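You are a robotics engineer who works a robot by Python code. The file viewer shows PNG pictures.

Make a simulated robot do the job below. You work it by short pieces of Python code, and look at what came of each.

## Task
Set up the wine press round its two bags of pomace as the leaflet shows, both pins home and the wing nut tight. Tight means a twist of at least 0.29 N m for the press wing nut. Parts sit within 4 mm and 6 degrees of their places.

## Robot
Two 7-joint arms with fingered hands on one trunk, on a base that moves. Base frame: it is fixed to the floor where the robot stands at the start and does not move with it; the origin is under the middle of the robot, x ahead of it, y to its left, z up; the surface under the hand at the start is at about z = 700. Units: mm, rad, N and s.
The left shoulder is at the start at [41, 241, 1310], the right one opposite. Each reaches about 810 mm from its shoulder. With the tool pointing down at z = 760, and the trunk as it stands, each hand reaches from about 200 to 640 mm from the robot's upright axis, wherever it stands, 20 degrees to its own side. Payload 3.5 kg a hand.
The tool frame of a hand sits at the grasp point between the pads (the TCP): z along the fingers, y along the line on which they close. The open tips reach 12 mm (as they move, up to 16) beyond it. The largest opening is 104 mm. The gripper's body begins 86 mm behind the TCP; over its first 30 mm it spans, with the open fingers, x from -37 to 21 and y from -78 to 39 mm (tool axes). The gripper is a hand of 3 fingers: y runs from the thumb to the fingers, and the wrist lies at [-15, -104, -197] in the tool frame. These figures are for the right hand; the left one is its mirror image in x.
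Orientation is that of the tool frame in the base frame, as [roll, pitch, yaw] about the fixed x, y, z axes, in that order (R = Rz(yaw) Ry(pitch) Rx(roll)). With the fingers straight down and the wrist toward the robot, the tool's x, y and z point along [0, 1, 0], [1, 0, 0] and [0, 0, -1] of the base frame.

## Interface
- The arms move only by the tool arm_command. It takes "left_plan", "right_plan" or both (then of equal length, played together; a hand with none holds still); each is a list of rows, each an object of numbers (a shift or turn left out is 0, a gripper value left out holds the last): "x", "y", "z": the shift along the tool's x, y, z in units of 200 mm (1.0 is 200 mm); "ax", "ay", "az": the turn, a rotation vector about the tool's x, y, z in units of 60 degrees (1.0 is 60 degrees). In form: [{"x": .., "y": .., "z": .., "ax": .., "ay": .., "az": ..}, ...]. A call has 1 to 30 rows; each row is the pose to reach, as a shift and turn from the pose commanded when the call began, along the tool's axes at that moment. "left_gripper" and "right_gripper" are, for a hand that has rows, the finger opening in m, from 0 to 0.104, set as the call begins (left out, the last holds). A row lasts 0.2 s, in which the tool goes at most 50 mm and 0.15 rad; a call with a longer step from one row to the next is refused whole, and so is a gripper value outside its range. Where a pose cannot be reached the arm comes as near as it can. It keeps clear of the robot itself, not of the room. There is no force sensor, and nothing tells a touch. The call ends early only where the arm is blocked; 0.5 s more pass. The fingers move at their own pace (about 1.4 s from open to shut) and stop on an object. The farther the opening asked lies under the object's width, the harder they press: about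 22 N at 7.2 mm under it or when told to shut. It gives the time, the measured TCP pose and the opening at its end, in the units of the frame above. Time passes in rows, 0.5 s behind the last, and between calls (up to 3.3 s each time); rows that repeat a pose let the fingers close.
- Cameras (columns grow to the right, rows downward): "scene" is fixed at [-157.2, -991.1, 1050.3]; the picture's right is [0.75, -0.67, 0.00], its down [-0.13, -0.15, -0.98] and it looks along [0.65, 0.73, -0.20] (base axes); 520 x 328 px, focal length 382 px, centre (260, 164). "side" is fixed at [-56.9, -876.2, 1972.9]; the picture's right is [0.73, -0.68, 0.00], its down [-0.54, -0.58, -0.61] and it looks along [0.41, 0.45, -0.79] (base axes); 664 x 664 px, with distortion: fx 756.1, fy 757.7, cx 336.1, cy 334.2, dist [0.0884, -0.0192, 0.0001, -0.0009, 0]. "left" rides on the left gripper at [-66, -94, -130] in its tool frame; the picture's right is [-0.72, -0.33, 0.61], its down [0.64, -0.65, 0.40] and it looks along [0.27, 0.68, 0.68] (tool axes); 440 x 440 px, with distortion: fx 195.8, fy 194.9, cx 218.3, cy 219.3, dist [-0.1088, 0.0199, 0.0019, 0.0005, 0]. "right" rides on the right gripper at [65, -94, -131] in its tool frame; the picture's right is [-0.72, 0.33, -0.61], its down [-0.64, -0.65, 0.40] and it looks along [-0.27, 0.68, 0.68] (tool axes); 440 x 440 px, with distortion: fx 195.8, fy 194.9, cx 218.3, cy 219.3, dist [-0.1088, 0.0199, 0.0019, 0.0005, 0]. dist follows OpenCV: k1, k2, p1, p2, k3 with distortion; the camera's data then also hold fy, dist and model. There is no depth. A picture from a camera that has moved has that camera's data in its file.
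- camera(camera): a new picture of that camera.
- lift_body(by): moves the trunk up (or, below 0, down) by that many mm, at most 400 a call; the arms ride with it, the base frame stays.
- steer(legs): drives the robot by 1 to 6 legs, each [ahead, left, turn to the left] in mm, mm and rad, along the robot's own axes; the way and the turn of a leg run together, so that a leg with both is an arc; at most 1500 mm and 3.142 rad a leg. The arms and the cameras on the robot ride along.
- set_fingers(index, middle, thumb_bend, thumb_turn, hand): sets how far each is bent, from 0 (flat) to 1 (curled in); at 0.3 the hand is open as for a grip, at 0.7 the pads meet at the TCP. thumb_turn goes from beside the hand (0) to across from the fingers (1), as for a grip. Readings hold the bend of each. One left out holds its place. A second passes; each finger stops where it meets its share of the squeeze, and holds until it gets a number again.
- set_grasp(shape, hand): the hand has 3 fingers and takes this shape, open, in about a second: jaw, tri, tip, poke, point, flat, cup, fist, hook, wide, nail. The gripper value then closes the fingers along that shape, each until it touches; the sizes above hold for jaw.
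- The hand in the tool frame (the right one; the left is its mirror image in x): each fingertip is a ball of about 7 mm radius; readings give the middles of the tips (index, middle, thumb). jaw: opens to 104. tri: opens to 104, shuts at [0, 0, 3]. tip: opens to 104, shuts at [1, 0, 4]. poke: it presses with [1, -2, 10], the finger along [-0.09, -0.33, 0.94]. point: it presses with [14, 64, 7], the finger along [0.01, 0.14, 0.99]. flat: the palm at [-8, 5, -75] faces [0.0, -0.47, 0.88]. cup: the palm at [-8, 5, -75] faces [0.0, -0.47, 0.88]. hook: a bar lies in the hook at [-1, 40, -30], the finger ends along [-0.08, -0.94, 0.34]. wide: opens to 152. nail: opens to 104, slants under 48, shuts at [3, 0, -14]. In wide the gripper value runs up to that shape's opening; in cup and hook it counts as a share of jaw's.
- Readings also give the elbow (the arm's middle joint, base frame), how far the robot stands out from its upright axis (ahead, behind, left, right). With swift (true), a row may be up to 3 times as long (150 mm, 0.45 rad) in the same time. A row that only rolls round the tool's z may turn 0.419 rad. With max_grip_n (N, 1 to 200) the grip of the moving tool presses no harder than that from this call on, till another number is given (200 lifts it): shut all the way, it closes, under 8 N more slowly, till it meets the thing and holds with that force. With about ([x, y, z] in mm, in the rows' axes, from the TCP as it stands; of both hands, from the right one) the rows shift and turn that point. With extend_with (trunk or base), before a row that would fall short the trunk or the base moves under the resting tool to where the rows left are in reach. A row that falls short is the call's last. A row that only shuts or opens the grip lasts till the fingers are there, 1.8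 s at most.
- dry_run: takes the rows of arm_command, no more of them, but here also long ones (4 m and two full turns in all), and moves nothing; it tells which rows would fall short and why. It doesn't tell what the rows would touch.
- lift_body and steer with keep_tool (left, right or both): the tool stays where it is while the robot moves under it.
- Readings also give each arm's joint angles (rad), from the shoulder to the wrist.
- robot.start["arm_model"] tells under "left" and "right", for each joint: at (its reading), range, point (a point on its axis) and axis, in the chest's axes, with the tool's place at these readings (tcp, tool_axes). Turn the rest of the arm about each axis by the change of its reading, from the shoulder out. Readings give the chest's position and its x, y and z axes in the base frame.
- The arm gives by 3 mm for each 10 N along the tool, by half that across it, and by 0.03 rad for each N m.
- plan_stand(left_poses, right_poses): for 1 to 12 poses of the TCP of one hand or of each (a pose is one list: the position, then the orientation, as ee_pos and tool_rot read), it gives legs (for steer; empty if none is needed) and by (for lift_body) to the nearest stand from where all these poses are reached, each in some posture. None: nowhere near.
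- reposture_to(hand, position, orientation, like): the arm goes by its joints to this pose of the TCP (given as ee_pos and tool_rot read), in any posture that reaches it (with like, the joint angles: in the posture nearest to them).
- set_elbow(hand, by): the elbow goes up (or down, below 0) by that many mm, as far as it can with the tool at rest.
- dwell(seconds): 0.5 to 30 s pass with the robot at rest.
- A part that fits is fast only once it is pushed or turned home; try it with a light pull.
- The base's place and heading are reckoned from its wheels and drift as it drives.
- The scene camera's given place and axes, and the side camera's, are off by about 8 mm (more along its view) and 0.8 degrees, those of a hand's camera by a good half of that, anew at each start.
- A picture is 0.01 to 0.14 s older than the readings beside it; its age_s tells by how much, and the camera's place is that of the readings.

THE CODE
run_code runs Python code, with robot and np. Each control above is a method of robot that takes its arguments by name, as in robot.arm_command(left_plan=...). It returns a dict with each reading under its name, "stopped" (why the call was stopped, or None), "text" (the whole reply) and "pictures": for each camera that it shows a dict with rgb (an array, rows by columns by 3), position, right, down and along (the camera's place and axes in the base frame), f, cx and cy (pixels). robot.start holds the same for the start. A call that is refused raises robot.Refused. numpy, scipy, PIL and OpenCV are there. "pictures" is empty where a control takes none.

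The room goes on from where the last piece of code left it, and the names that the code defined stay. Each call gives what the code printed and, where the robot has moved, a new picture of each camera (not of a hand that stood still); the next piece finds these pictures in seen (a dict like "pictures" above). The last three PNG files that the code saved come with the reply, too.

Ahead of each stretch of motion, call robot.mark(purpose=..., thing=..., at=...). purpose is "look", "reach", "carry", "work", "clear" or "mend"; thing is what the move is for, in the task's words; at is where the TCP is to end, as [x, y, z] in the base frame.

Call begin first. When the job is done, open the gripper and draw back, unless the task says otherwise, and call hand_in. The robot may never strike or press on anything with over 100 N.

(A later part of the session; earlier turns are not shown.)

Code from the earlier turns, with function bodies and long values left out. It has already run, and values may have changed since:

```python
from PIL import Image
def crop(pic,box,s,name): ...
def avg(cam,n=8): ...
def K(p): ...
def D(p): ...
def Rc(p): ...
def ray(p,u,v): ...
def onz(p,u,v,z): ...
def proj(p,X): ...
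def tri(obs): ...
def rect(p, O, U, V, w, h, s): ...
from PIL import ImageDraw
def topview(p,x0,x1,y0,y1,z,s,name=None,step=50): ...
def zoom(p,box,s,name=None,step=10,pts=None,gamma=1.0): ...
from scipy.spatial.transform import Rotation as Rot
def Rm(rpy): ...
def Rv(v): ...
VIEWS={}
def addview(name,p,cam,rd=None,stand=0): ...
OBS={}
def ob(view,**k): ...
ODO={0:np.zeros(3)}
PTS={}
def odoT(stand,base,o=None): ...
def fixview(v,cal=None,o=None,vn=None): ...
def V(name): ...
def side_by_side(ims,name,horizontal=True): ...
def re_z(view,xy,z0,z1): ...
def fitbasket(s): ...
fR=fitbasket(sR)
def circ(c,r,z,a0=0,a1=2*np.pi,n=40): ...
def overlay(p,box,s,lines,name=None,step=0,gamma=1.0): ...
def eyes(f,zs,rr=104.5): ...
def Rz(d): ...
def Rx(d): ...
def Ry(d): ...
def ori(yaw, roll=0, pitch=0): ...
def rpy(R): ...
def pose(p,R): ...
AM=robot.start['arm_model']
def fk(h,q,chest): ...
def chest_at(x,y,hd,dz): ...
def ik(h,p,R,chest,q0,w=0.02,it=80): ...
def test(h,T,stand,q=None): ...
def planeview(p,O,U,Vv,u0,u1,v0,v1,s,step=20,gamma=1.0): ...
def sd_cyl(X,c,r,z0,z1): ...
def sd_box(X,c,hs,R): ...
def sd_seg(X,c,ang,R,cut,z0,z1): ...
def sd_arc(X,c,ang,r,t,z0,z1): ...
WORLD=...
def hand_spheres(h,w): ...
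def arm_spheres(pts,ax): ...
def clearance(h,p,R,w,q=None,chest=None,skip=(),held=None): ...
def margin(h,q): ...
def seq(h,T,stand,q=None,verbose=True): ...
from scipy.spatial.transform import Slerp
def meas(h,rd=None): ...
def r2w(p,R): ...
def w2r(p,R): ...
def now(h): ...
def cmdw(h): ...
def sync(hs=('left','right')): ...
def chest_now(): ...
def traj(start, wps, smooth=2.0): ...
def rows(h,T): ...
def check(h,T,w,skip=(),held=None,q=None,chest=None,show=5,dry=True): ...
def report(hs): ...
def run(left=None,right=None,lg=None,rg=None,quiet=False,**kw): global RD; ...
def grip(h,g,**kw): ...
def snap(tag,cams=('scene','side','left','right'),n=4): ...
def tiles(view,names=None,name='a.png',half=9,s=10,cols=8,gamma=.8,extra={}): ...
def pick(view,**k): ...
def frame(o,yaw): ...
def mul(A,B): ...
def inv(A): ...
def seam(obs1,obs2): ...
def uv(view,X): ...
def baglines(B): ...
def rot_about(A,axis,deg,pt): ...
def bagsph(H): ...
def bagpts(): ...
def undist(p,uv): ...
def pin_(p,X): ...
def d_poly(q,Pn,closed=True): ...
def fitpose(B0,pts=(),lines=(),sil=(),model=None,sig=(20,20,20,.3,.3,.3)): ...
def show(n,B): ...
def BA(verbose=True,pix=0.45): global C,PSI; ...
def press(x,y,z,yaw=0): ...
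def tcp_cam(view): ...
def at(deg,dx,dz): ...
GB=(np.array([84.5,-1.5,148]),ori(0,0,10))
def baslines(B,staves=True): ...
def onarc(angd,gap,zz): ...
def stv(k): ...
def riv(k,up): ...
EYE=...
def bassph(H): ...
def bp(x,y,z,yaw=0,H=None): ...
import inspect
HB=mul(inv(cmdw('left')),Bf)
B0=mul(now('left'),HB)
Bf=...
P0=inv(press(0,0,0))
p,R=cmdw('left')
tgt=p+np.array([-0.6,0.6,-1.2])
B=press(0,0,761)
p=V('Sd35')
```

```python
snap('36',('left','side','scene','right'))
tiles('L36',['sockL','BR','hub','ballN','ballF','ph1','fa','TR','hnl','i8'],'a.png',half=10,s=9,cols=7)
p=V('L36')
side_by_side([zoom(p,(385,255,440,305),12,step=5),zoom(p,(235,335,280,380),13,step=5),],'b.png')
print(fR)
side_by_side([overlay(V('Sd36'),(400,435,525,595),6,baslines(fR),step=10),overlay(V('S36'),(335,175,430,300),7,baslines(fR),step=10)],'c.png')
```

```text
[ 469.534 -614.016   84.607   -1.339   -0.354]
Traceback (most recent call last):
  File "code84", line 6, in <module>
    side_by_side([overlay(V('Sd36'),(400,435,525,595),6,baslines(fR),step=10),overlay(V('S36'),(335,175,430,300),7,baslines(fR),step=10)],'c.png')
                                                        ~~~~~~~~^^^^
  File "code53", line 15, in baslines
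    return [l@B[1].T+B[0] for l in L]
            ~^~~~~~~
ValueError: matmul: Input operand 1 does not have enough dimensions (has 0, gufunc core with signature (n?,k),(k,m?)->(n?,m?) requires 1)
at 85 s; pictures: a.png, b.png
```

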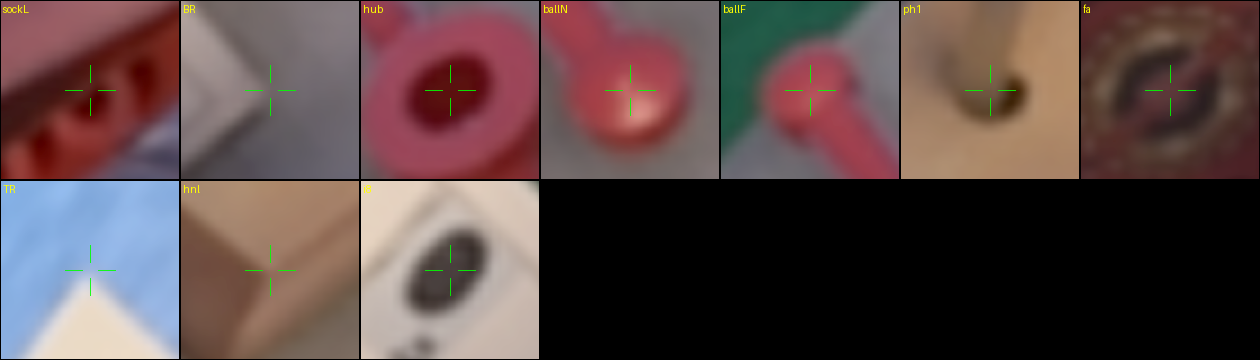

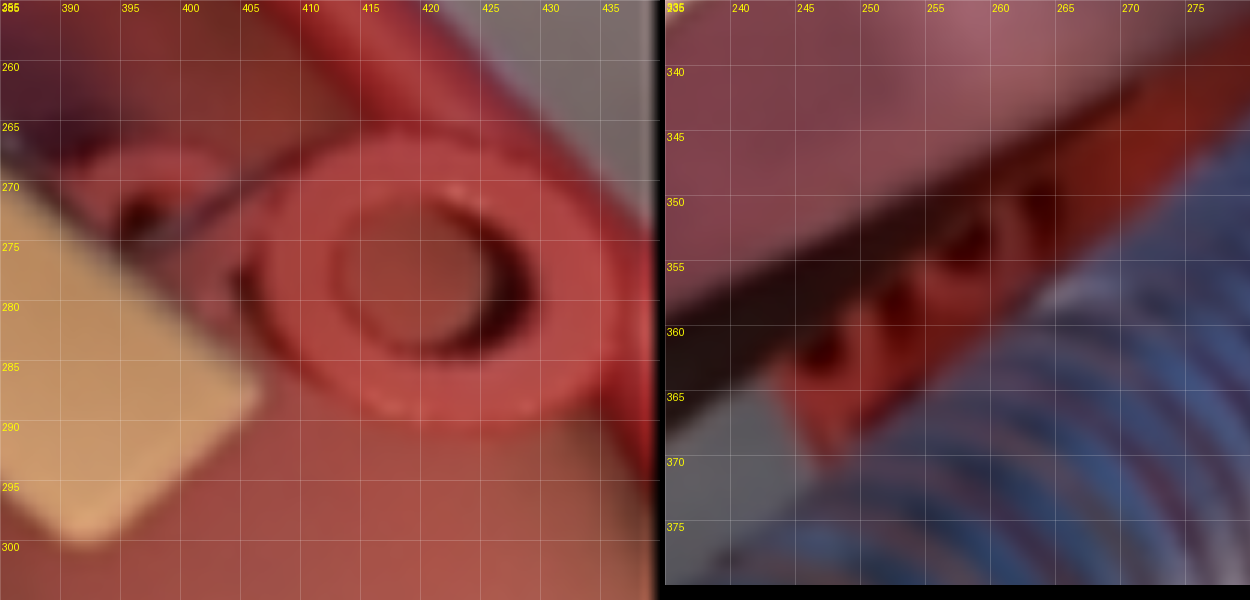

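```python
pick('L36',sockL=(88,98),BR=(267,92),hub=(449,92),ballN=(629,92),ballF=(809,90),ph1=(989,95),fa=(1166,91),TR=(89,272),hnl=(268,271),i8=(446,272))
BA(False)
BB=fitpose(press(0,0,760),pts=[('L36',EYE['ru'],(421.2,278.3)),('L36',EYE['ll'],(247.0,362.0)),('Sd36',EYE['ru'],(318.8,347.8)),('Sd36',EYE['rl'],(319.1,376.3)),('Sd36',EYE['lu'],(242.1,281.5)),
   ('L36',Rz(-80)@np.array([80,-11,160]),(391.7,301.2)),('L36',Rz(-80)@np.array([90,-11,160]),(407.0,288.0))],sig=(20,20,20,.002,.002,.3))
def inpress(X): P0=inv(press(0,0,0)); return np.array(X)@P0[1].T+P0[0]
show('bas',mul(inv(press(0,0,0)),BB))
for k,X in EYE.items(): print(k,inpress(BB[1]@X+BB[0]).round(1))
BR0=frame((fR[0],fR[1],701.3),np.degrees(fR[3]))
side_by_side([overlay(V('Sd36'),(400,435,525,595),6,baslines(BR0),step=10),overlay(V('S36'),(335,175,430,300),7,baslines(BR0),step=10)],'c.png')
Image.fromarray(V('R36')['rgb']).resize((880,880),Image.LANCZOS).save('b.png')
```

```text
rms px 0.23 big: [('R0', 'p1L', [1.3, 0.1]), ('L1', 'b1fr', [-0.9, 1.9])]
C [ 484.3 -169. ] 1.7 tip z 993.1 sock z 770.4
res [ 0.1  0.4  0.6 -0.4 -0.  -0.9 -0.1 -0.2 -0.3  0.1  0.2 -0.1 -0.3 -0.2]
bas [ -0.1  -0.8 761.2] xyz deg [ 0.1 -0.   0.4]
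ru [   0.7 -104.4  886.6]
rl [   0.7 -104.3  794.6]
lu [ -0.9 102.4 895.9]
ll [ -0.9 102.5 803.9]
at 85 s; pictures: c.png, b.png
```

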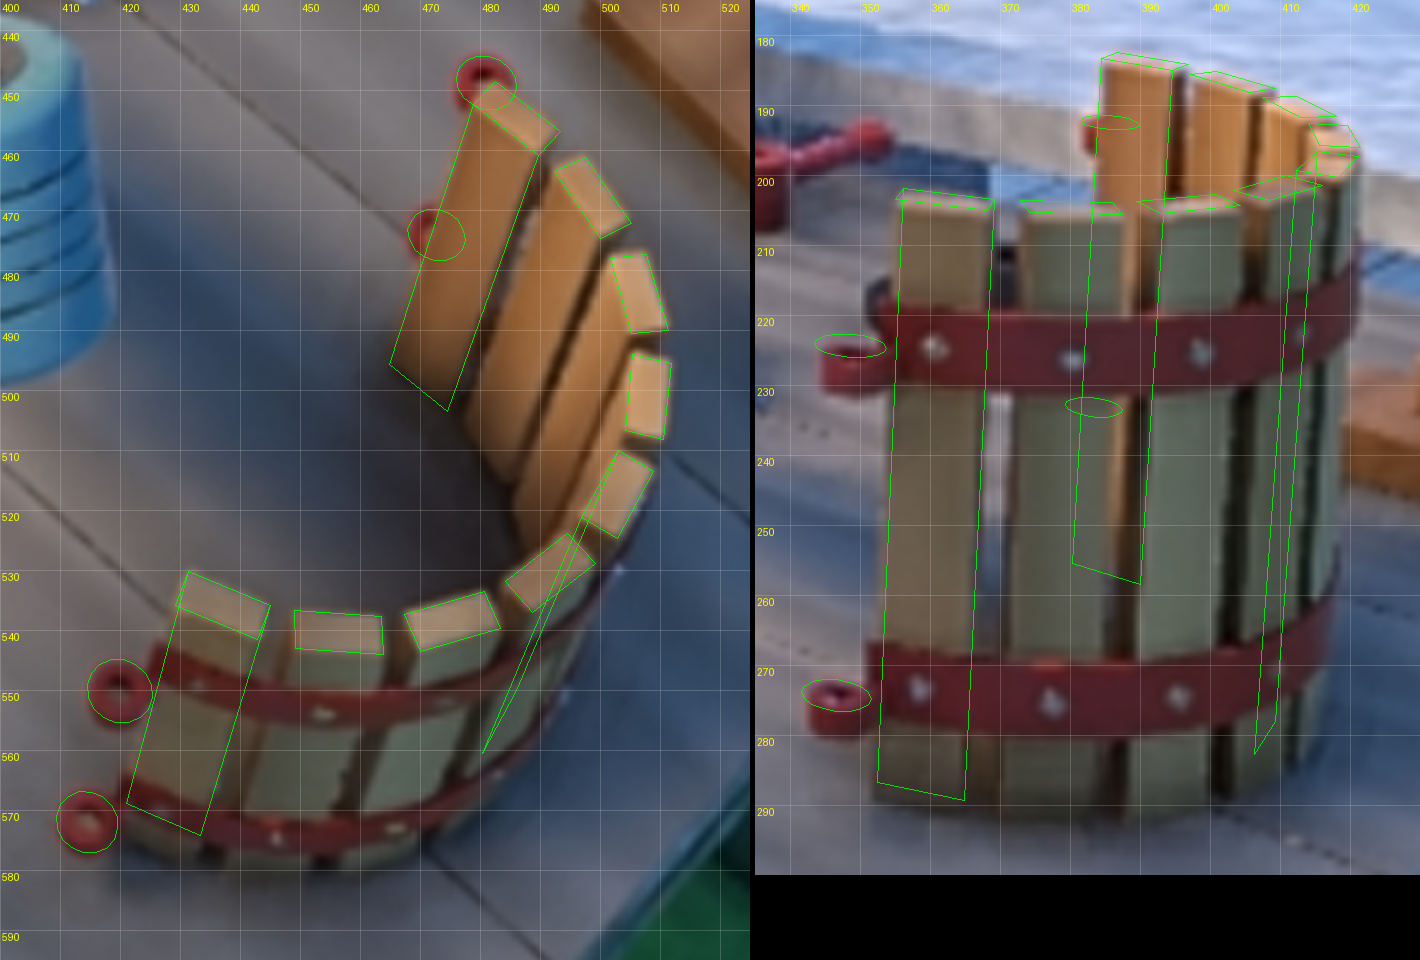

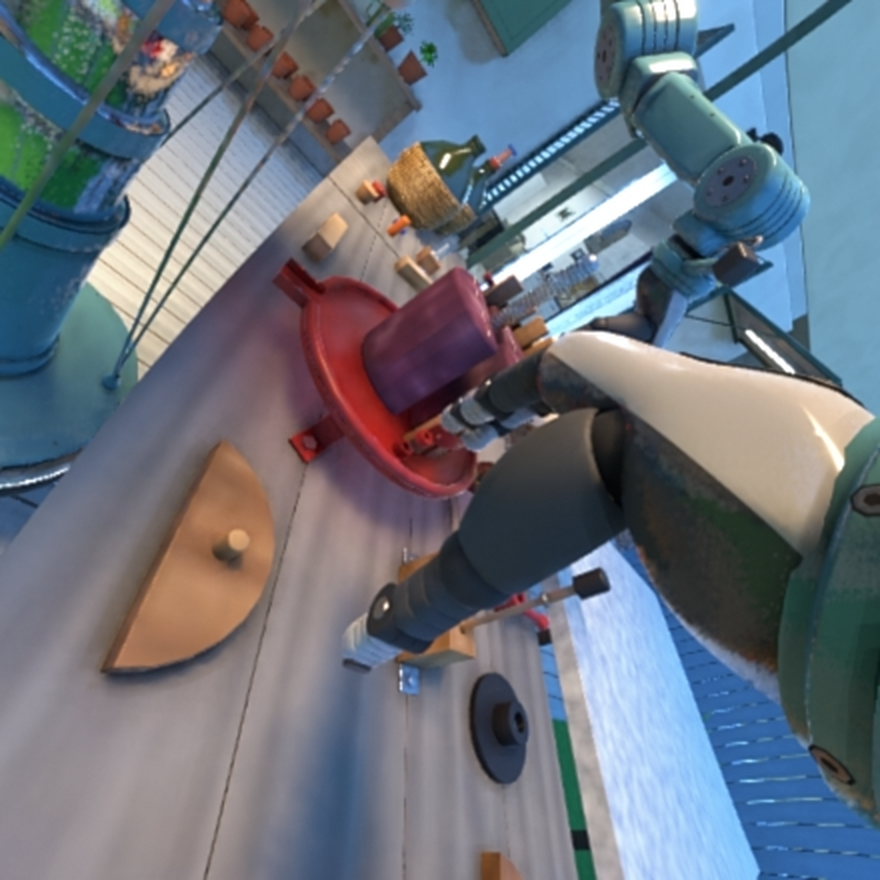

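```python
import time,itertools
del WORLD['basR']
def basf(B):
    def f(X):
        Y=(X-B[0])@B[1]; r=np.hypot(Y[:,0],Y[:,1])
        d2=np.where(Y[:,0]>=0,np.abs(r-86),np.hypot(Y[:,0],np.abs(Y[:,1])-86))-6
        de=np.hypot(Y[:,0],np.abs(Y[:,1])-103)-9
        def ext(d,z0,z1):
            dz=np.maximum(z0-Y[:,2],Y[:,2]-z1); return np.hypot(np.maximum(d,0),np.maximum(dz,0))+np.minimum(np.maximum(d,dz),0)
        return np.minimum(ext(d2,0,160),ext(de,25,135))
    return f
WORLD['basR']=basf(BR0); WORLD['basB']=basf(BB)
def torso_cl(h,p,R,q,ch,w=40,held=None):
    _,_,pts,ax=fk(h,q,ch); A=arm_spheres(pts,ax)[4:]; H,_=hand_spheres(h,w); H=np.c_[H[:,:3]@R.T+p,H[:,3]]
    X=np.r_[A,H] if held is None else np.r_[A,H,np.c_[held[:,:3]@R.T+p,held[:,3]]]
    c=ch[0]-ch[1]@np.array([16.8,-3.4,0]); d=np.hypot(X[:,0]-c[0],X[:,1]-c[1])-165
    return float((d-X[:,3]).min())
def evalseq(h,poses,stand,q0=None,verbose=False,held=None):
    ch=chest_at(*stand); q=np.array(AM[h]['at'] if q0 is None else q0); wm=9;wt=999;we=0;sw=0
    for i,(p,R) in enumerate(poses):
        q,e,pts=ik(h,np.array(p,float),R,ch,q,it=45 if i==0 else 26)
        t=torso_cl(h,np.array(p,float),R,q,ch,held=held); m=margin(h,q).min(); s=np.linalg.norm(pts[5]-pts[1])
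        wm=min(wm,m);wt=min(wt,t);we=max(we,e);sw=max(sw,s)
        if verbose: print(i,np.round(p),'e %.1f m %.2f torso %.0f sw %.0f'%(e,m,t,s),q.round(2),pts[3].round(0))
        if we>15 and not verbose: break
    return we,wm,wt,sw,q
def interp(P,n=3):
    out=[P[0]]
    for a,b in zip(P[:-1],P[1:]):
        sl=Slerp([0,1],Rot.from_matrix(np.array([a[1],b[1]])))
        for t in np.linspace(0,1,n+1)[1:]: out.append((np.array(a[0])*(1-t)+np.array(b[0])*t,sl(t).as_matrix()))
    return out
GF=(np.array([85,-1.5,148.]),ori(180,0,-10))
print((inv(GF)[1]@np.array([85,0,148.])+inv(GF)[0]).round(2))
pk=mul(BR0,GF); up=lambda P,d:(P[0]+np.array([0,0,d]),P[1])
pl0=mul(press(-28,0,761,180),GF); pl1=mul(press(0,0,761,180),GF)
print(pk[0],pl0[0],pl1[0])
mid=(np.array([430,-450,1000.]),ori(52,0,-10))
P=[up(pk,40),pk,up(pk,80),mid,up(pl0,90),pl0,pl1]
t0=time.time();res=[]
for x,y,hd,dz in itertools.product((-40,0,40,80),(-200,-270,-340,-410),(-20,-5,10,25),(0,-100)):
    e,m,t,sw,q=evalseq('right',P,(x,y,hd,dz))
    if e<3: res.append((round(m,2),round(t),round(sw),(x,y,hd,dz)))
print(time.time()-t0)
for r in sorted(res,key=lambda r:-min(r[0]*100,r[1],(578-r[2])*2))[:12]: print(r)
```

```text
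[-1.5  0.   0. ]
[ 487.572 -697.093  849.3  ] [ 371.345 -170.835  909.   ] [ 399.332 -170.006  909.   ]
15.58125352859497
(np.float64(0.06), 55, 553, (0, -340, 10, -100))
(np.float64(0.02), 21, 520, (40, -340, 10, -100))
(np.float64(0.01), 59, 559, (-40, -410, 10, -100))
(np.float64(0.11), 1, 563, (-40, -410, 25, 0))
(np.float64(0.0), 16, 567, (0, -410, 10, 0))
(np.float64(0.0), 62, 524, (0, -410, 10, -100))
(np.float64(0.09), -32, 564, (0, -340, 25, 0))
(np.float64(0.05), -36, 532, (0, -410, 25, 0))
(np.float64(0.08), -49, 568, (80, -270, -5, -100))
(np.float64(0.0), -64, 575, (80, -340, -5, 0))
(np.float64(0.06), -66, 563, (40, -340, 10, 0))
(np.float64(0.03), -80, 576, (40, -270, 25, 0))
at 85 s; pictures: none, as the robot has not moved
```

```python
evalseq('right',P,(0,-340,10,-100),verbose=True)
print('place only')
res=[]
for x,y,hd,dz in itertools.product((-80,-40,0,40),(0,-80,-160,-240),(-20,0,20,40),(0,-80)):
    e,m,t,sw,q=evalseq('right',[up(pl0,90),pl0,pl1],(x,y,hd,dz))
    if e<3: res.append((round(float(m),2),round(t),round(sw),(x,y,hd,dz)))
for r in sorted(res,key=lambda r:-min(r[0]*100,r[1],(578-r[2])*2))[:12]: print(r)
print('pick only')
res=[]
for x,y,hd,dz in itertools.product((0,40,80),(-240,-320,-400,-480),(-20,0,20,40),(0,-80)):
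    e,m,t,sw,q=evalseq('right',[up(pk,40),pk,up(pk,80)],(x,y,hd,dz))
    if e<3: res.append((round(float(m),2),round(t),round(sw),(x,y,hd,dz)))
for r in sorted(res,key=lambda r:-min(r[0]*100,r[1],(578-r[2])*2))[:14]: print(r)
```

```text
0 [ 488. -697.  889.] e 0.0 m 0.26 torso 265 sw 540 [ 0.79  0.98 -0.56  0.97  1.87 -1.75 -1.8 ] [ 258. -787. 1091.]
1 [ 488. -697.  849.] e 0.0 m 0.31 torso 259 sw 553 [ 0.8   0.93 -0.64  0.85  1.87 -1.7  -1.91] [ 264. -776. 1082.]
2 [ 488. -697.  929.] e 0.0 m 0.26 torso 274 sw 531 [ 0.88  1.06 -0.67  1.05  1.98 -1.74 -1.72] [ 255. -801. 1115.]
3 [ 430. -450. 1000.] e 0.0 m 0.18 torso 160 sw 281 [ 0.79  1.12 -0.75  2.34  1.09 -1.04  0.35] [ 238. -813. 1113.]
4 [ 371. -171.  999.] e 0.0 m 0.06 torso 56 sw 416 [ 1.5  -0.17 -1.59  1.75  0.69 -1.95  1.91] [ 350. -445. 1172.]
5 [ 371. -171.  909.] e 0.0 m 0.20 torso 55 sw 433 [ 1.38 -0.18 -1.78  1.67  0.57 -1.81  2.  ] [ 341. -445. 1131.]
6 [ 399. -170.  909.] e 0.0 m 0.25 torso 80 sw 444 [ 1.38 -0.15 -1.76  1.61  0.55 -1.74  1.93] [ 345. -453. 1131.]
place only
(0.56, 95, 455, (-80, 0, -20, 0))
(0.48, 92, 421, (-40, 0, -20, 0))
(0.44, 56, 438, (-40, -80, -20, 0))
(0.43, 136, 421, (-80, 0, -20, -80))
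(0.42, 70, 471, (-80, -80, -20, 0))
(0.4, 73, 403, (-80, -80, 0, 0))
(0.4, 44, 436, (-80, -160, 0, 0))
(0.37, 105, 438, (-80, -80, -20, -80))
(0.34, 109, 384, (-40, 0, -20, -80))
(0.33, 75, 388, (0, 0, -20, 0))
(0.31, 109, 383, (-80, 0, 0, 0))
(0.42, 29, 406, (0, -80, -20, 0))
pick only
(0.7, 229, 459, (80, -480, 20, 0))
(0.64, 228, 489, (40, -480, 20, 0))
(0.6, 251, 414, (80, -480, 20, -80))
(0.59, 251, 447, (40, -480, 20, -80))
(0.57, 227, 520, (0, -480, 20, 0))
(0.57, 239, 488, (80, -400, 20, 0))
(0.55, 202, 515, (80, -480, 0, 0))
(0.53, 250, 481, (0, -480, 20, -80))
(0.53, 240, 516, (40, -400, 20, 0))
(0.52, 220, 486, (0, -480, 40, 0))
(0.51, 194, 548, (40, -480, 0, 0))
(0.51, 228, 476, (80, -480, 0, -80))
(0.49, 261, 477, (40, -400, 20, -80))
(0.49, 205, 458, (40, -480, 40, 0))
at 85 s; pictures: none, as the robot has not moved
```

```python
def yawscan(h,p,stand,roll=0,pitch=0,yaws=range(-120,181,15),start=30):
    ch=chest_at(*stand); out={}
    yaws=list(yaws); i0=int(np.argmin(np.abs(np.array(yaws)-start)))
    q0,_,_=ik(h,np.array(p,float),ori(yaws[i0],roll,pitch),ch,AM[h]['at'],it=50)
    for rng in(range(i0,len(yaws)),range(i0-1,-1,-1)):
        q=q0
        for i in rng:
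            R=ori(yaws[i],roll,pitch); q,e,pts=ik(h,np.array(p,float),R,ch,q,it=24)
            m=margin(h,q).min(); t=torso_cl(h,np.array(p,float),R,q,ch); sw=np.linalg.norm(pts[5]-pts[1])
            out[yaws[i]]='.' if e>2 else('T' if t<20 else('o' if m<.12 or sw>566 else '#'))
    return ''.join(out[y]+(' ' if y%90==75 else '') for y in yaws)
JOB={'pinpick':(581,-385,880),'pinRhi':(487,-272,1075),'pinRlo':(487,-272,938),'pinLhi':(481,-65,1075),'pinLlo':(481,-65,938),'pl1':(383,-413,733),'pl2':(704,-639,733),'plF':(444,-170,916),'plB':(524,-168,916),'disc':(726,-461,716),'nut':(759,-313,720),'top':(484,-169,1015),'nutlo':(484,-169,975)}
print('         -120 -90.. 0..  90..  180')
for stand in[(0,-340,10,-100),(20,-340,15,-50),(80,-340,25,-100),(80,-400,30,-150)]:
    print(stand)
    for k,p in JOB.items(): print('%-8s'%k,yawscan('right',p,stand))
```

```text
-120 -90.. 0..  90..  180
(0, -340, 10, -100)
pinpick  .. ooo### ###### #o.... .
pinRhi   .. oo#### ###### ####o. .
pinRlo   .. oooooo ###### ####o. .
pinLhi   .. ...... ..oo#o ...... .
pinLlo   .. ...... ..oo#o ...... .
pl1      .T TTTTTT ###### ###### #
pl2      .. ...... ...... ...... .
plF      .. ....o# ###### ###o.. .
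plB      .. .....o ###### #o.... .
disc     .. ...... ...... ...... .
nut      .. ...... ...... ...... .
top      .. ....o# ###### ##o... .
nutlo    .. ....o# ###### ##o... .
(20, -340, 15, -50)
pinpick  .o oo#### ###### ##o... .
pinRhi   .o o##### ###### ###### o
pinRlo   .o o..TTo ###### ###### o
pinLhi   .. ...... oo#### #o.... .
pinLlo   .. ...... .o#### #o.... .
pl1      TT TTTTTT ###### ###### #
pl2      .. ...... ...... ...... .
plF      .. ....oo ###### ####o. .
plB      .. ....o# ###### ##.... .
disc     .. ...... ...... ...... .
nut      .. ...... ...... ...... .
top      .. ...ooo ###### ####.. .
nutlo    .. ...ooo ###### ###o.. .
(80, -340, 25, -100)
pinpick  .. .TTToo ###### ###### #
pinRhi   .. oo#### ###### ###### #
pinRlo   .. ...##o oo#### ###### #
pinLhi   .. ....oo ###### ####o. .
pinLlo   .. ....oo o##### ####o. .
pl1      .. TTTTTT TTT### ###### #
pl2      .o ###### #####. ...... .
plF      .. ...... TT#### ###### #
plB      .. oo...T o##### ###### o
disc     .. .o#### #####o ...... .
nut      .. .....o oooo.. ...... .
top      .. oo#### ###### ###### #
nutlo    .. oo#### ooo### ###### #
(80, -400, 30, -150)
pinpick  .. oooooo o##### ###### #
pinRhi   .. o##### ###### ###### #
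pinRlo   .. ...... .TTT.o ###### #
pinLhi   .. ...... o##### ###o.. .
pinLlo   .. ...... o##### ###o.. .
pl1      .. ..TTTT TTTT## ###### #
pl2      ## ###### ###### #o.... .
plF      .. ...... .To### ###### #
plB      .. .ooooo oo#### #####o .
disc     .. .##### ###### #..... .
nut      .. .....o ####o. ...... .
top      .. .oo### ###### ###### o
nutlo    .. ...... ..To## ###### #
at 85 s; pictures: none, as the robot has not moved
```

```python
HF=inv(GF)
def fp(x,y,z,th=0,H=None): return mul(press(x,y,z,180+th),inv(HF if H is None else H))
def Ppath(H=None):
    return [fp(-35,-330,795,85,H),fp(-42,-170,792,72,H),fp(-48,-85,790,55,H),fp(-52,-35,788,30,H),fp(-48,-10,786,12,H),fp(-36,0,784,0,H)]
P=[up(pk,40),pk,up(pk,70)]+Ppath()+[fp(-28,0,761),fp(0,0,761)]
held=bassph(HF)
for p,R in interp(P[2:-1],3):
    c=clearance('right',p,R,10,held=held,skip=('basR','table','tray'))
    print(p.round(),[(k[0]+'-'+k[1],round(v)) for k,v in sorted(c.items(),key=lambda a:a[1])[:3]])
res=[];t0=time.time()
for x,y,hd,dz in itertools.product((-10,10,30),(-380,-340,-300),(4,11,18),(-120,-80,-40)):
    e,m,t,sw,q=evalseq('right',P,(x,y,hd,dz))
    if e<3:
        e2,m2,t2,sw2,q=evalseq('right',[(JOB[k],ori(55)) for k in('pinpick','pinRhi','pinLhi','pinLlo')],(x,y,hd,dz))
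        res.append((round(float(m),2),round(t),round(sw),round(e2),round(float(m2),2),round(sw2),(x,y,hd,dz)))
for r in sorted(res,key=lambda r:-min(r[0]*200,r[1],(578-r[2])*2,r[4]*200,(578-r[5])*2))[:12]: print(r)
print(time.time()-t0)
```

```text
[ 488. -697.  919.] [('held-holder', 159), ('held-pin2', 168), ('held-pl1', 216)]
[ 476. -660.  927.] [('held-holder', 134), ('held-pin2', 140), ('held-pl1', 171)]
[ 464. -622.  935.] [('held-holder', 108), ('held-pin2', 112), ('held-pl1', 130)]
[ 453. -585.  943.] [('held-holder', 85), ('held-pin2', 85), ('held-pl1', 94)]
[ 443. -530.  942.] [('held-pin2', 42), ('held-holder', 50), ('held-pl1', 57)]
[ 432. -476.  941.] [('held-pin2', 11), ('held-holder', 42), ('held-pin1', 50)]
[ 422. -421.  940.] [('held-pin1', 23), ('held-pin2', 32), ('held-holder', 44)]
[ 412. -389.  939.] [('held-pin1', 27), ('held-rim', 36), ('held-holder', 47)]
[ 401. -357.  939.] [('held-rim', 21), ('held-pin1', 39), ('held-basB', 46)]
[ 391. -326.  938.] [('held-rim', 18), ('held-basB', 25), ('held-bagF', 54)]
[ 381. -300.  937.] [('held-basB', 13), ('held-rim', 17), ('held-bagF', 41)]
[ 371. -274.  937.] [('held-basB', 3), ('held-rim', 16), ('held-bagF', 34)]
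[ 360. -249.  936.] [('held-basB', 2), ('held-rim', 16), ('held-bagF', 32)]
[ 358. -232.  935.] [('held-basB', 2), ('held-rim', 15), ('held-bagF', 29)]
[ 356. -216.  935.] [('held-basB', 4), ('held-rim', 14), ('held-bagF', 28)]
[ 354. -199.  934.] [('held-basB', 11), ('held-rim', 14), ('held-bagF', 28)]
[ 357. -190.  933.] [('held-rim', 13), ('held-basB', 13), ('held-bagF', 25)]
[ 360. -180.  933.] [('held-rim', 13), ('held-basB', 16), ('held-bagF', 23)]
[ 363. -171.  932.] [('held-rim', 13), ('held-basB', 18), ('held-bagF', 22)]
[ 366. -171.  924.] [('held-rim', 8), ('held-basB', 16), ('held-bagF', 20)]
[ 369. -171.  917.] [('held-rim', 5), ('held-basB', 13), ('held-bagF', 19)]
[ 371. -171.  909.] [('held-rim', 7), ('held-basB', 10), ('held-bagF', 18)]
(0.01, 43, 557, 68, 0.0, 563, (-10, -380, 4, -120))
(0.0, 21, 570, 89, 0.0, 567, (-10, -380, 4, -80))
(0.03, 43, 534, 24, 0.0, 572, (-10, -380, 11, -120))
(0.05, 0, 548, 20, 0.0, 571, (-10, -380, 11, -80))
(0.01, 0, 516, 0, 0.11, 559, (-10, -380, 18, -120))
(0.05, 32, 573, 31, 0.0, 567, (-10, -340, 4, -120))
(0.0, 23, 539, 82, 0.0, 562, (10, -380, 4, -120))
(0.0, 10, 552, 66, 0.0, 558, (10, -380, 4, -80))
(0.0, 19, 517, 6, 0.0, 567, (10, -380, 11, -120))
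(0.0, 13, 556, 10, 0.0, 561, (10, -340, 4, -120))
(0.03, -1, 552, 0, 0.09, 555, (-10, -340, 11, -120))
(0.14, -8, 565, 0, 0.1, 557, (-10, -340, 11, -80))
39.78030300140381
at 85 s; pictures: none, as the robot has not moved
```

```python
HF=inv(GB); pk=mul(BR0,GB); held=bassph(HF)
def Ppath(H=None):
    return [fp(-45,-330,795,85,H),fp(-56,-180,792,72,H),fp(-58,-90,790,50,H),fp(-58,-35,788,26,H),fp(-50,-8,786,8,H),fp(-36,0,784,0,H)]
P=[up(pk,40),pk,up(pk,70)]+Ppath()+[fp(-28,0,761),fp(0,0,761)]
for p,R in interp(P[2:-1],2):
    c=clearance('left',p,R,10,held=held,skip=('basR','table','tray'))
    print(p.round(),[(k[0]+'-'+k[1],round(v)) for k,v in sorted(c.items(),key=lambda a:a[1])[:3]])
res=[];t0=time.time()
for x,y,hd,dz in itertools.product((40,80),(-480,-420,-360,-300),(-50,-35,-20),(-100,0)):
    e,m,t,sw,q=evalseq('left',P,(x,y,hd,dz),held=held)
    if e<3:
        e2,m2,t2,sw2,q=evalseq('left',[(JOB[k],ori(-45)) for k in('pinpick','pinRhi','pinLhi','pinLlo')],(x,y,hd,dz))
        res.append((round(float(m),2),round(t),round(sw),round(e2),round(float(m2),2),round(sw2),(x,y,hd,dz)))
for r in sorted(res,key=lambda r:-min(r[0]*200,r[1]*2,(578-r[2])*2,r[4]*200,(578-r[5])*2))[:14]: print(r)
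print(time.time()-t0)
```

```text
[ 487. -697.  919.] [('held-holder', 159), ('held-pin2', 168), ('held-pl1', 216)]
[ 465. -641.  931.] [('held-holder', 122), ('held-pin2', 126), ('held-pl1', 150)]
[ 443. -584.  943.] [('held-pin2', 87), ('held-holder', 88), ('held-pl1', 96)]
[ 426. -508.  941.] [('held-pin2', 34), ('held-holder', 50), ('held-pl1', 55)]
[ 409. -431.  940.] [('held-pin2', 36), ('held-pin1', 39), ('held-pl1', 51)]
[ 392. -379.  939.] [('held-rim', 35), ('held-pin1', 43), ('held-pl1', 56)]
[ 375. -326.  938.] [('held-rim', 18), ('held-basB', 31), ('held-bagF', 60)]
[ 364. -285.  937.] [('held-basB', 15), ('held-rim', 17), ('held-bagF', 40)]
[ 352. -244.  936.] [('held-basB', 11), ('held-rim', 16), ('held-bagF', 34)]
[ 351. -217.  935.] [('held-basB', 12), ('held-rim', 15), ('held-bagF', 29)]
[ 351. -191.  934.] [('held-rim', 14), ('held-basB', 20), ('held-bagF', 28)]
[ 357. -181.  933.] [('held-rim', 13), ('held-basB', 19), ('held-bagF', 24)]
[ 364. -171.  932.] [('held-rim', 13), ('held-basB', 18), ('held-bagF', 22)]
[ 368. -171.  920.] [('held-rim', 6), ('held-basB', 14), ('held-bagF', 20)]
[ 372. -171.  909.] [('held-rim', 7), ('held-basB', 10), ('held-bagF', 18)]
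(0.3, 85, 546, 0, 0.18, 431, (40, -480, -20, 0))
(0.15, 118, 508, 0, 0.2, 398, (40, -480, -20, -100))
(0.14, 96, 552, 0, 0.16, 396, (40, -420, -20, -100))
(0.16, 104, 492, 0, 0.06, 426, (40, -480, -35, 0))
(0.17, 78, 523, 0, 0.04, 404, (80, -480, -20, 0))
(0.01, 93, 483, 0, 0.06, 372, (80, -480, -20, -100))
(0.0, 120, 439, 0, 0.05, 448, (40, -480, -50, 0))
(0.0, 133, 450, 0, 0.08, 396, (40, -480, -35, -100))
(0.04, 112, 479, 22, 0.0, 358, (40, -420, -50, 0))
(0.13, 100, 533, 6, 0.0, 393, (40, -420, -35, 0))
(0.01, 109, 522, 45, 0.0, 364, (40, -360, -50, 0))
(0.14, 87, 577, 14, 0.0, 405, (40, -360, -35, 0))
(0.02, 93, 568, 51, 0.0, 379, (40, -300, -50, 0))
(0.04, 93, 470, 17, 0.0, 358, (80, -480, -35, 0))
15.140917539596558
at 85 s; pictures: none, as the robot has not moved
```

```python
S2=(40,-480,-20,0)
evalseq('left',P,S2,held=held,verbose=True)
print('         -180.. -90.. 0..')
for k in('pinpick','pinRhi','pinRlo','pinLhi','pinLlo','pl1','plF','plB','pl2'): print('%-8s'%k,yawscan('left',JOB[k],S2,yaws=range(-180,91,15),start=-45))
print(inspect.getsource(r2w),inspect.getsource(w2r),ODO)
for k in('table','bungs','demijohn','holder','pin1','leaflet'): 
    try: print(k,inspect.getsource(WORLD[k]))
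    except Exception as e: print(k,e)
```

```text
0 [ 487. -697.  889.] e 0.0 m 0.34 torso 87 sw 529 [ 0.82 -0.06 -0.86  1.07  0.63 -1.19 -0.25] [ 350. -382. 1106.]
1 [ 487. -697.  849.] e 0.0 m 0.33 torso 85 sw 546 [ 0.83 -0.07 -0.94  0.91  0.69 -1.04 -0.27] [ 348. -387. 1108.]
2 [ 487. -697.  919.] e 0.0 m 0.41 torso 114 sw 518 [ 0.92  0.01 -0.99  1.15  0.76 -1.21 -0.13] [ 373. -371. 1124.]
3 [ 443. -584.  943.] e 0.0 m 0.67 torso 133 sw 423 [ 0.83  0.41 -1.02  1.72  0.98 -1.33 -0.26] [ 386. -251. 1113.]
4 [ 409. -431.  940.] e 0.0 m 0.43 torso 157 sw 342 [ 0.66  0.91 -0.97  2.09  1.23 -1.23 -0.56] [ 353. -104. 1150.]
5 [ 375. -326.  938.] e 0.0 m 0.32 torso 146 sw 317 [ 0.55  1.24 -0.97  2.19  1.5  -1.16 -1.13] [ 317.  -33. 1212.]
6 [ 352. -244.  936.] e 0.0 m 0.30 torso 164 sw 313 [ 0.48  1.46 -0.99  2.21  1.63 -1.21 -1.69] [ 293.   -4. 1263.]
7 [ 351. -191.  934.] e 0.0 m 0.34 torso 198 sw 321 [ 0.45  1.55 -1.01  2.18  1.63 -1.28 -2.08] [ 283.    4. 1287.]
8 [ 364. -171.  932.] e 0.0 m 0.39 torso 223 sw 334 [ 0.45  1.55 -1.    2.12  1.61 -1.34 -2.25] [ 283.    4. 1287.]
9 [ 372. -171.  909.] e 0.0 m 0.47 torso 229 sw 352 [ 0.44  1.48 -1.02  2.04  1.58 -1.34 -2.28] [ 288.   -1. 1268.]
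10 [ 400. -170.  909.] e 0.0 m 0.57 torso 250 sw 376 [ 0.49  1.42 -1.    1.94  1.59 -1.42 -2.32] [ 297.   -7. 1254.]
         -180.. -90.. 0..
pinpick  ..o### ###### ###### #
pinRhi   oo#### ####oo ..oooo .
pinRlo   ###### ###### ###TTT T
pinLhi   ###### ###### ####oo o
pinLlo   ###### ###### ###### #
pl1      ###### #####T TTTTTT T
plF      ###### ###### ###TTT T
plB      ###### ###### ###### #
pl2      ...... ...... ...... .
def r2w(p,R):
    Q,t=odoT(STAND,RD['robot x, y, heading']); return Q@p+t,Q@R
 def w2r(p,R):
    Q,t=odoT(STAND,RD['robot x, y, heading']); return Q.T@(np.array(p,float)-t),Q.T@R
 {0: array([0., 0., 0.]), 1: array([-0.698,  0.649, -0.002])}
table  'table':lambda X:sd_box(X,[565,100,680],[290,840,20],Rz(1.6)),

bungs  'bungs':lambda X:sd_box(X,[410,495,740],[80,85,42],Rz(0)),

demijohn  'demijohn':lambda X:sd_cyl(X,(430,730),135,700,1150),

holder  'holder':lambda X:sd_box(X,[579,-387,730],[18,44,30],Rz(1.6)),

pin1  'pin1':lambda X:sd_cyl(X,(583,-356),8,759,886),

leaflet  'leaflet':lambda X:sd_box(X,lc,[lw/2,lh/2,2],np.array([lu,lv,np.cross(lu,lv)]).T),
at 85 s; pictures: none, as the robot has not moved
```

```python
def basecirc(x,y): return [circ((x,y),240,0),circ((x,y),240,200),(circ((x,y),165,950),(255,255,0,200)),(circ((x,y),165,1400),(255,255,0,200))]
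overlay(V('Sd36'),(0,0,664,664),1.8,basecirc(60,-42)+basecirc(40,-480),'a.png')
overlay(V('S36'),(0,0,520,328),2.4,basecirc(60,-42)+basecirc(40,-480),'b.png')
ims=[Image.fromarray(V(k)['rgb']).resize((660,660)) for k in('R0','R1')]
side_by_side(ims,'c.png')
```

```text
at 85 s; pictures: a.png, b.png, c.png
```

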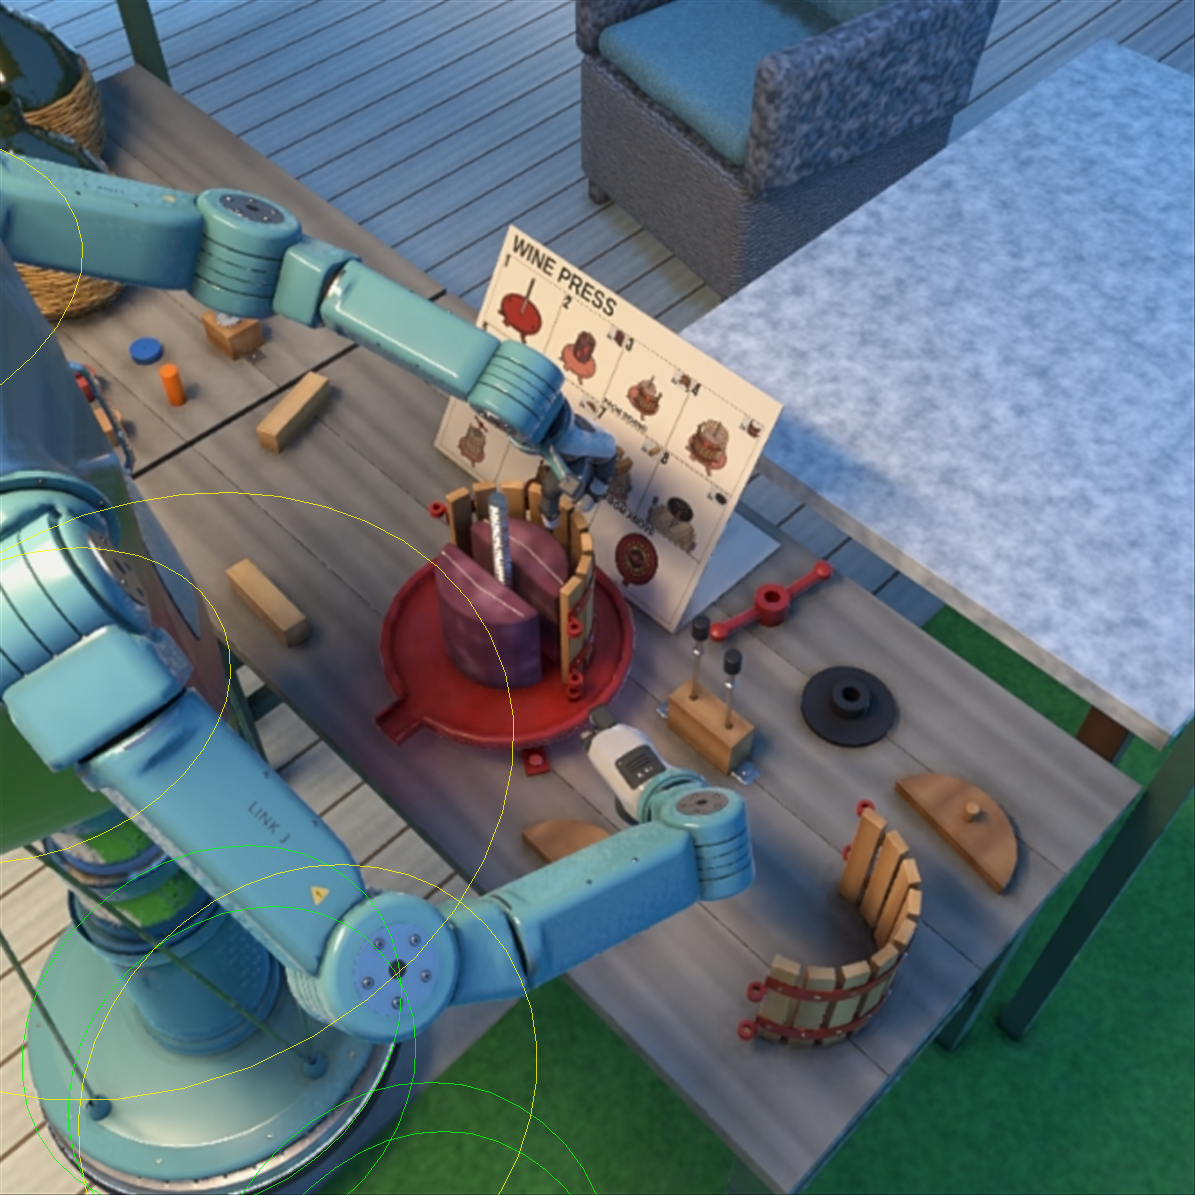

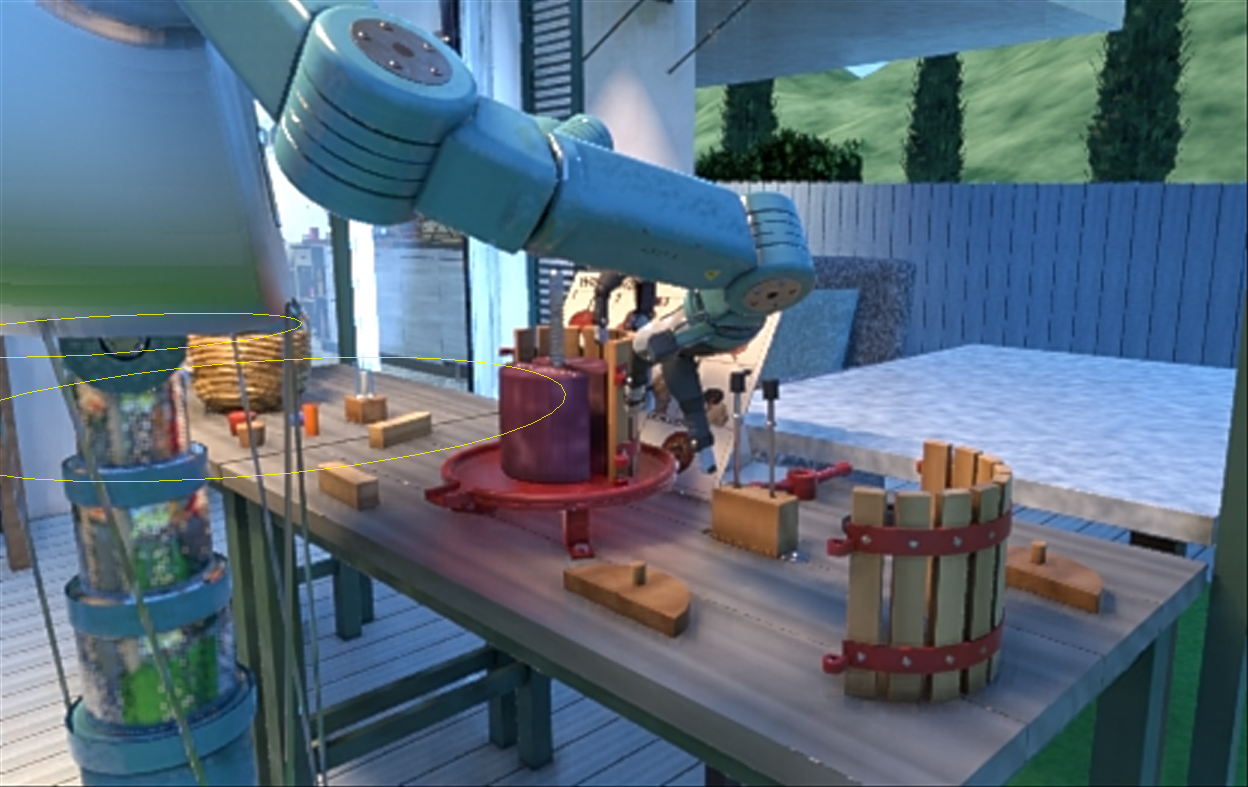

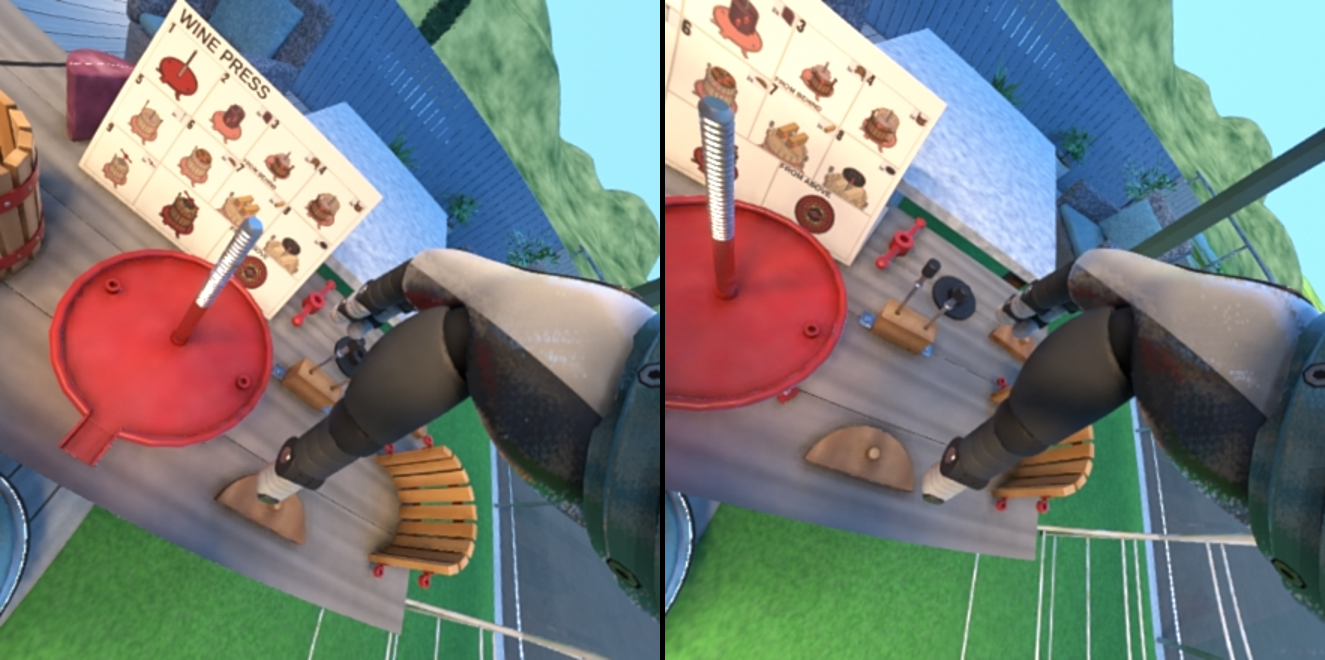

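```python
names=[k for k in VIEWS if k[0]=='R']; print(names)
for k in names:
    v=V(k); print(k,np.round(v['position']),np.round(v['along'],2))
sel=names[:12]
im=Image.new('RGB',(4*360,3*360))
for i,k in enumerate(sel):
    t=Image.fromarray(V(k)['rgb']).resize((360,360)); ImageDraw.Draw(t).text((3,3),k,fill=(255,255,0)); im.paste(t,((i%4)*360,(i//4)*360))
im.save('a.png')
side_by_side([zoom(V('R0'),(170,320,440,440),4,step=20),],'b.png')
side_by_side([zoom(V('R1'),(170,290,440,440),4,step=20),],'c.png')
```

```text
['R0', 'R1', 'R2', 'R9', 'R10', 'R11', 'R14', 'R15', 'R16', 'R17', 'R18', 'R19', 'R20', 'R21', 'R24', 'R25', 'R28', 'R30', 'R32', 'R34', 'R36']
R0 [ 297. -203. 1145.] [ 0.68 -0.27 -0.68]
R1 [ 310. -305. 1145.] [ 0.61 -0.41 -0.68]
R2 [ 311. -305. 1145.] [ 0.61 -0.41 -0.68]
R9 [ 310. -306. 1143.] [ 0.61 -0.41 -0.68]
R10 [ 310. -305. 1144.] [ 0.61 -0.41 -0.68]
R11 [ 310. -305. 1144.] [ 0.61 -0.41 -0.68]
R14 [ 311. -305. 1143.] [ 0.61 -0.41 -0.68]
R15 [ 310. -306. 1143.] [ 0.61 -0.41 -0.68]
R16 [ 310. -305. 1143.] [ 0.61 -0.41 -0.68]
R17 [ 310. -305. 1143.] [ 0.61 -0.41 -0.68]
R18 [ 310. -305. 1144.] [ 0.61 -0.41 -0.68]
R19 [ 310. -305. 1144.] [ 0.61 -0.41 -0.68]
R20 [ 310. -305. 1144.] [ 0.61 -0.41 -0.68]
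R21 [ 290. -393.  851.] [ 0.62  0.78 -0.1 ]
R24 [ 294. -386.  852.] [ 0.62  0.78 -0.1 ]
R25 [ 297. -529.  951.] [ 0.55  0.72 -0.42]
R28 [ 298. -529.  951.] [ 0.55  0.72 -0.42]
R30 [ 298. -528.  951.] [ 0.55  0.72 -0.42]
R32 [ 298. -528.  951.] [ 0.55  0.72 -0.42]
R34 [ 298. -528.  951.] [ 0.55  0.72 -0.42]
R36 [ 298. -528.  951.] [ 0.55  0.72 -0.42]
at 85 s; pictures: a.png, b.png, c.png
```

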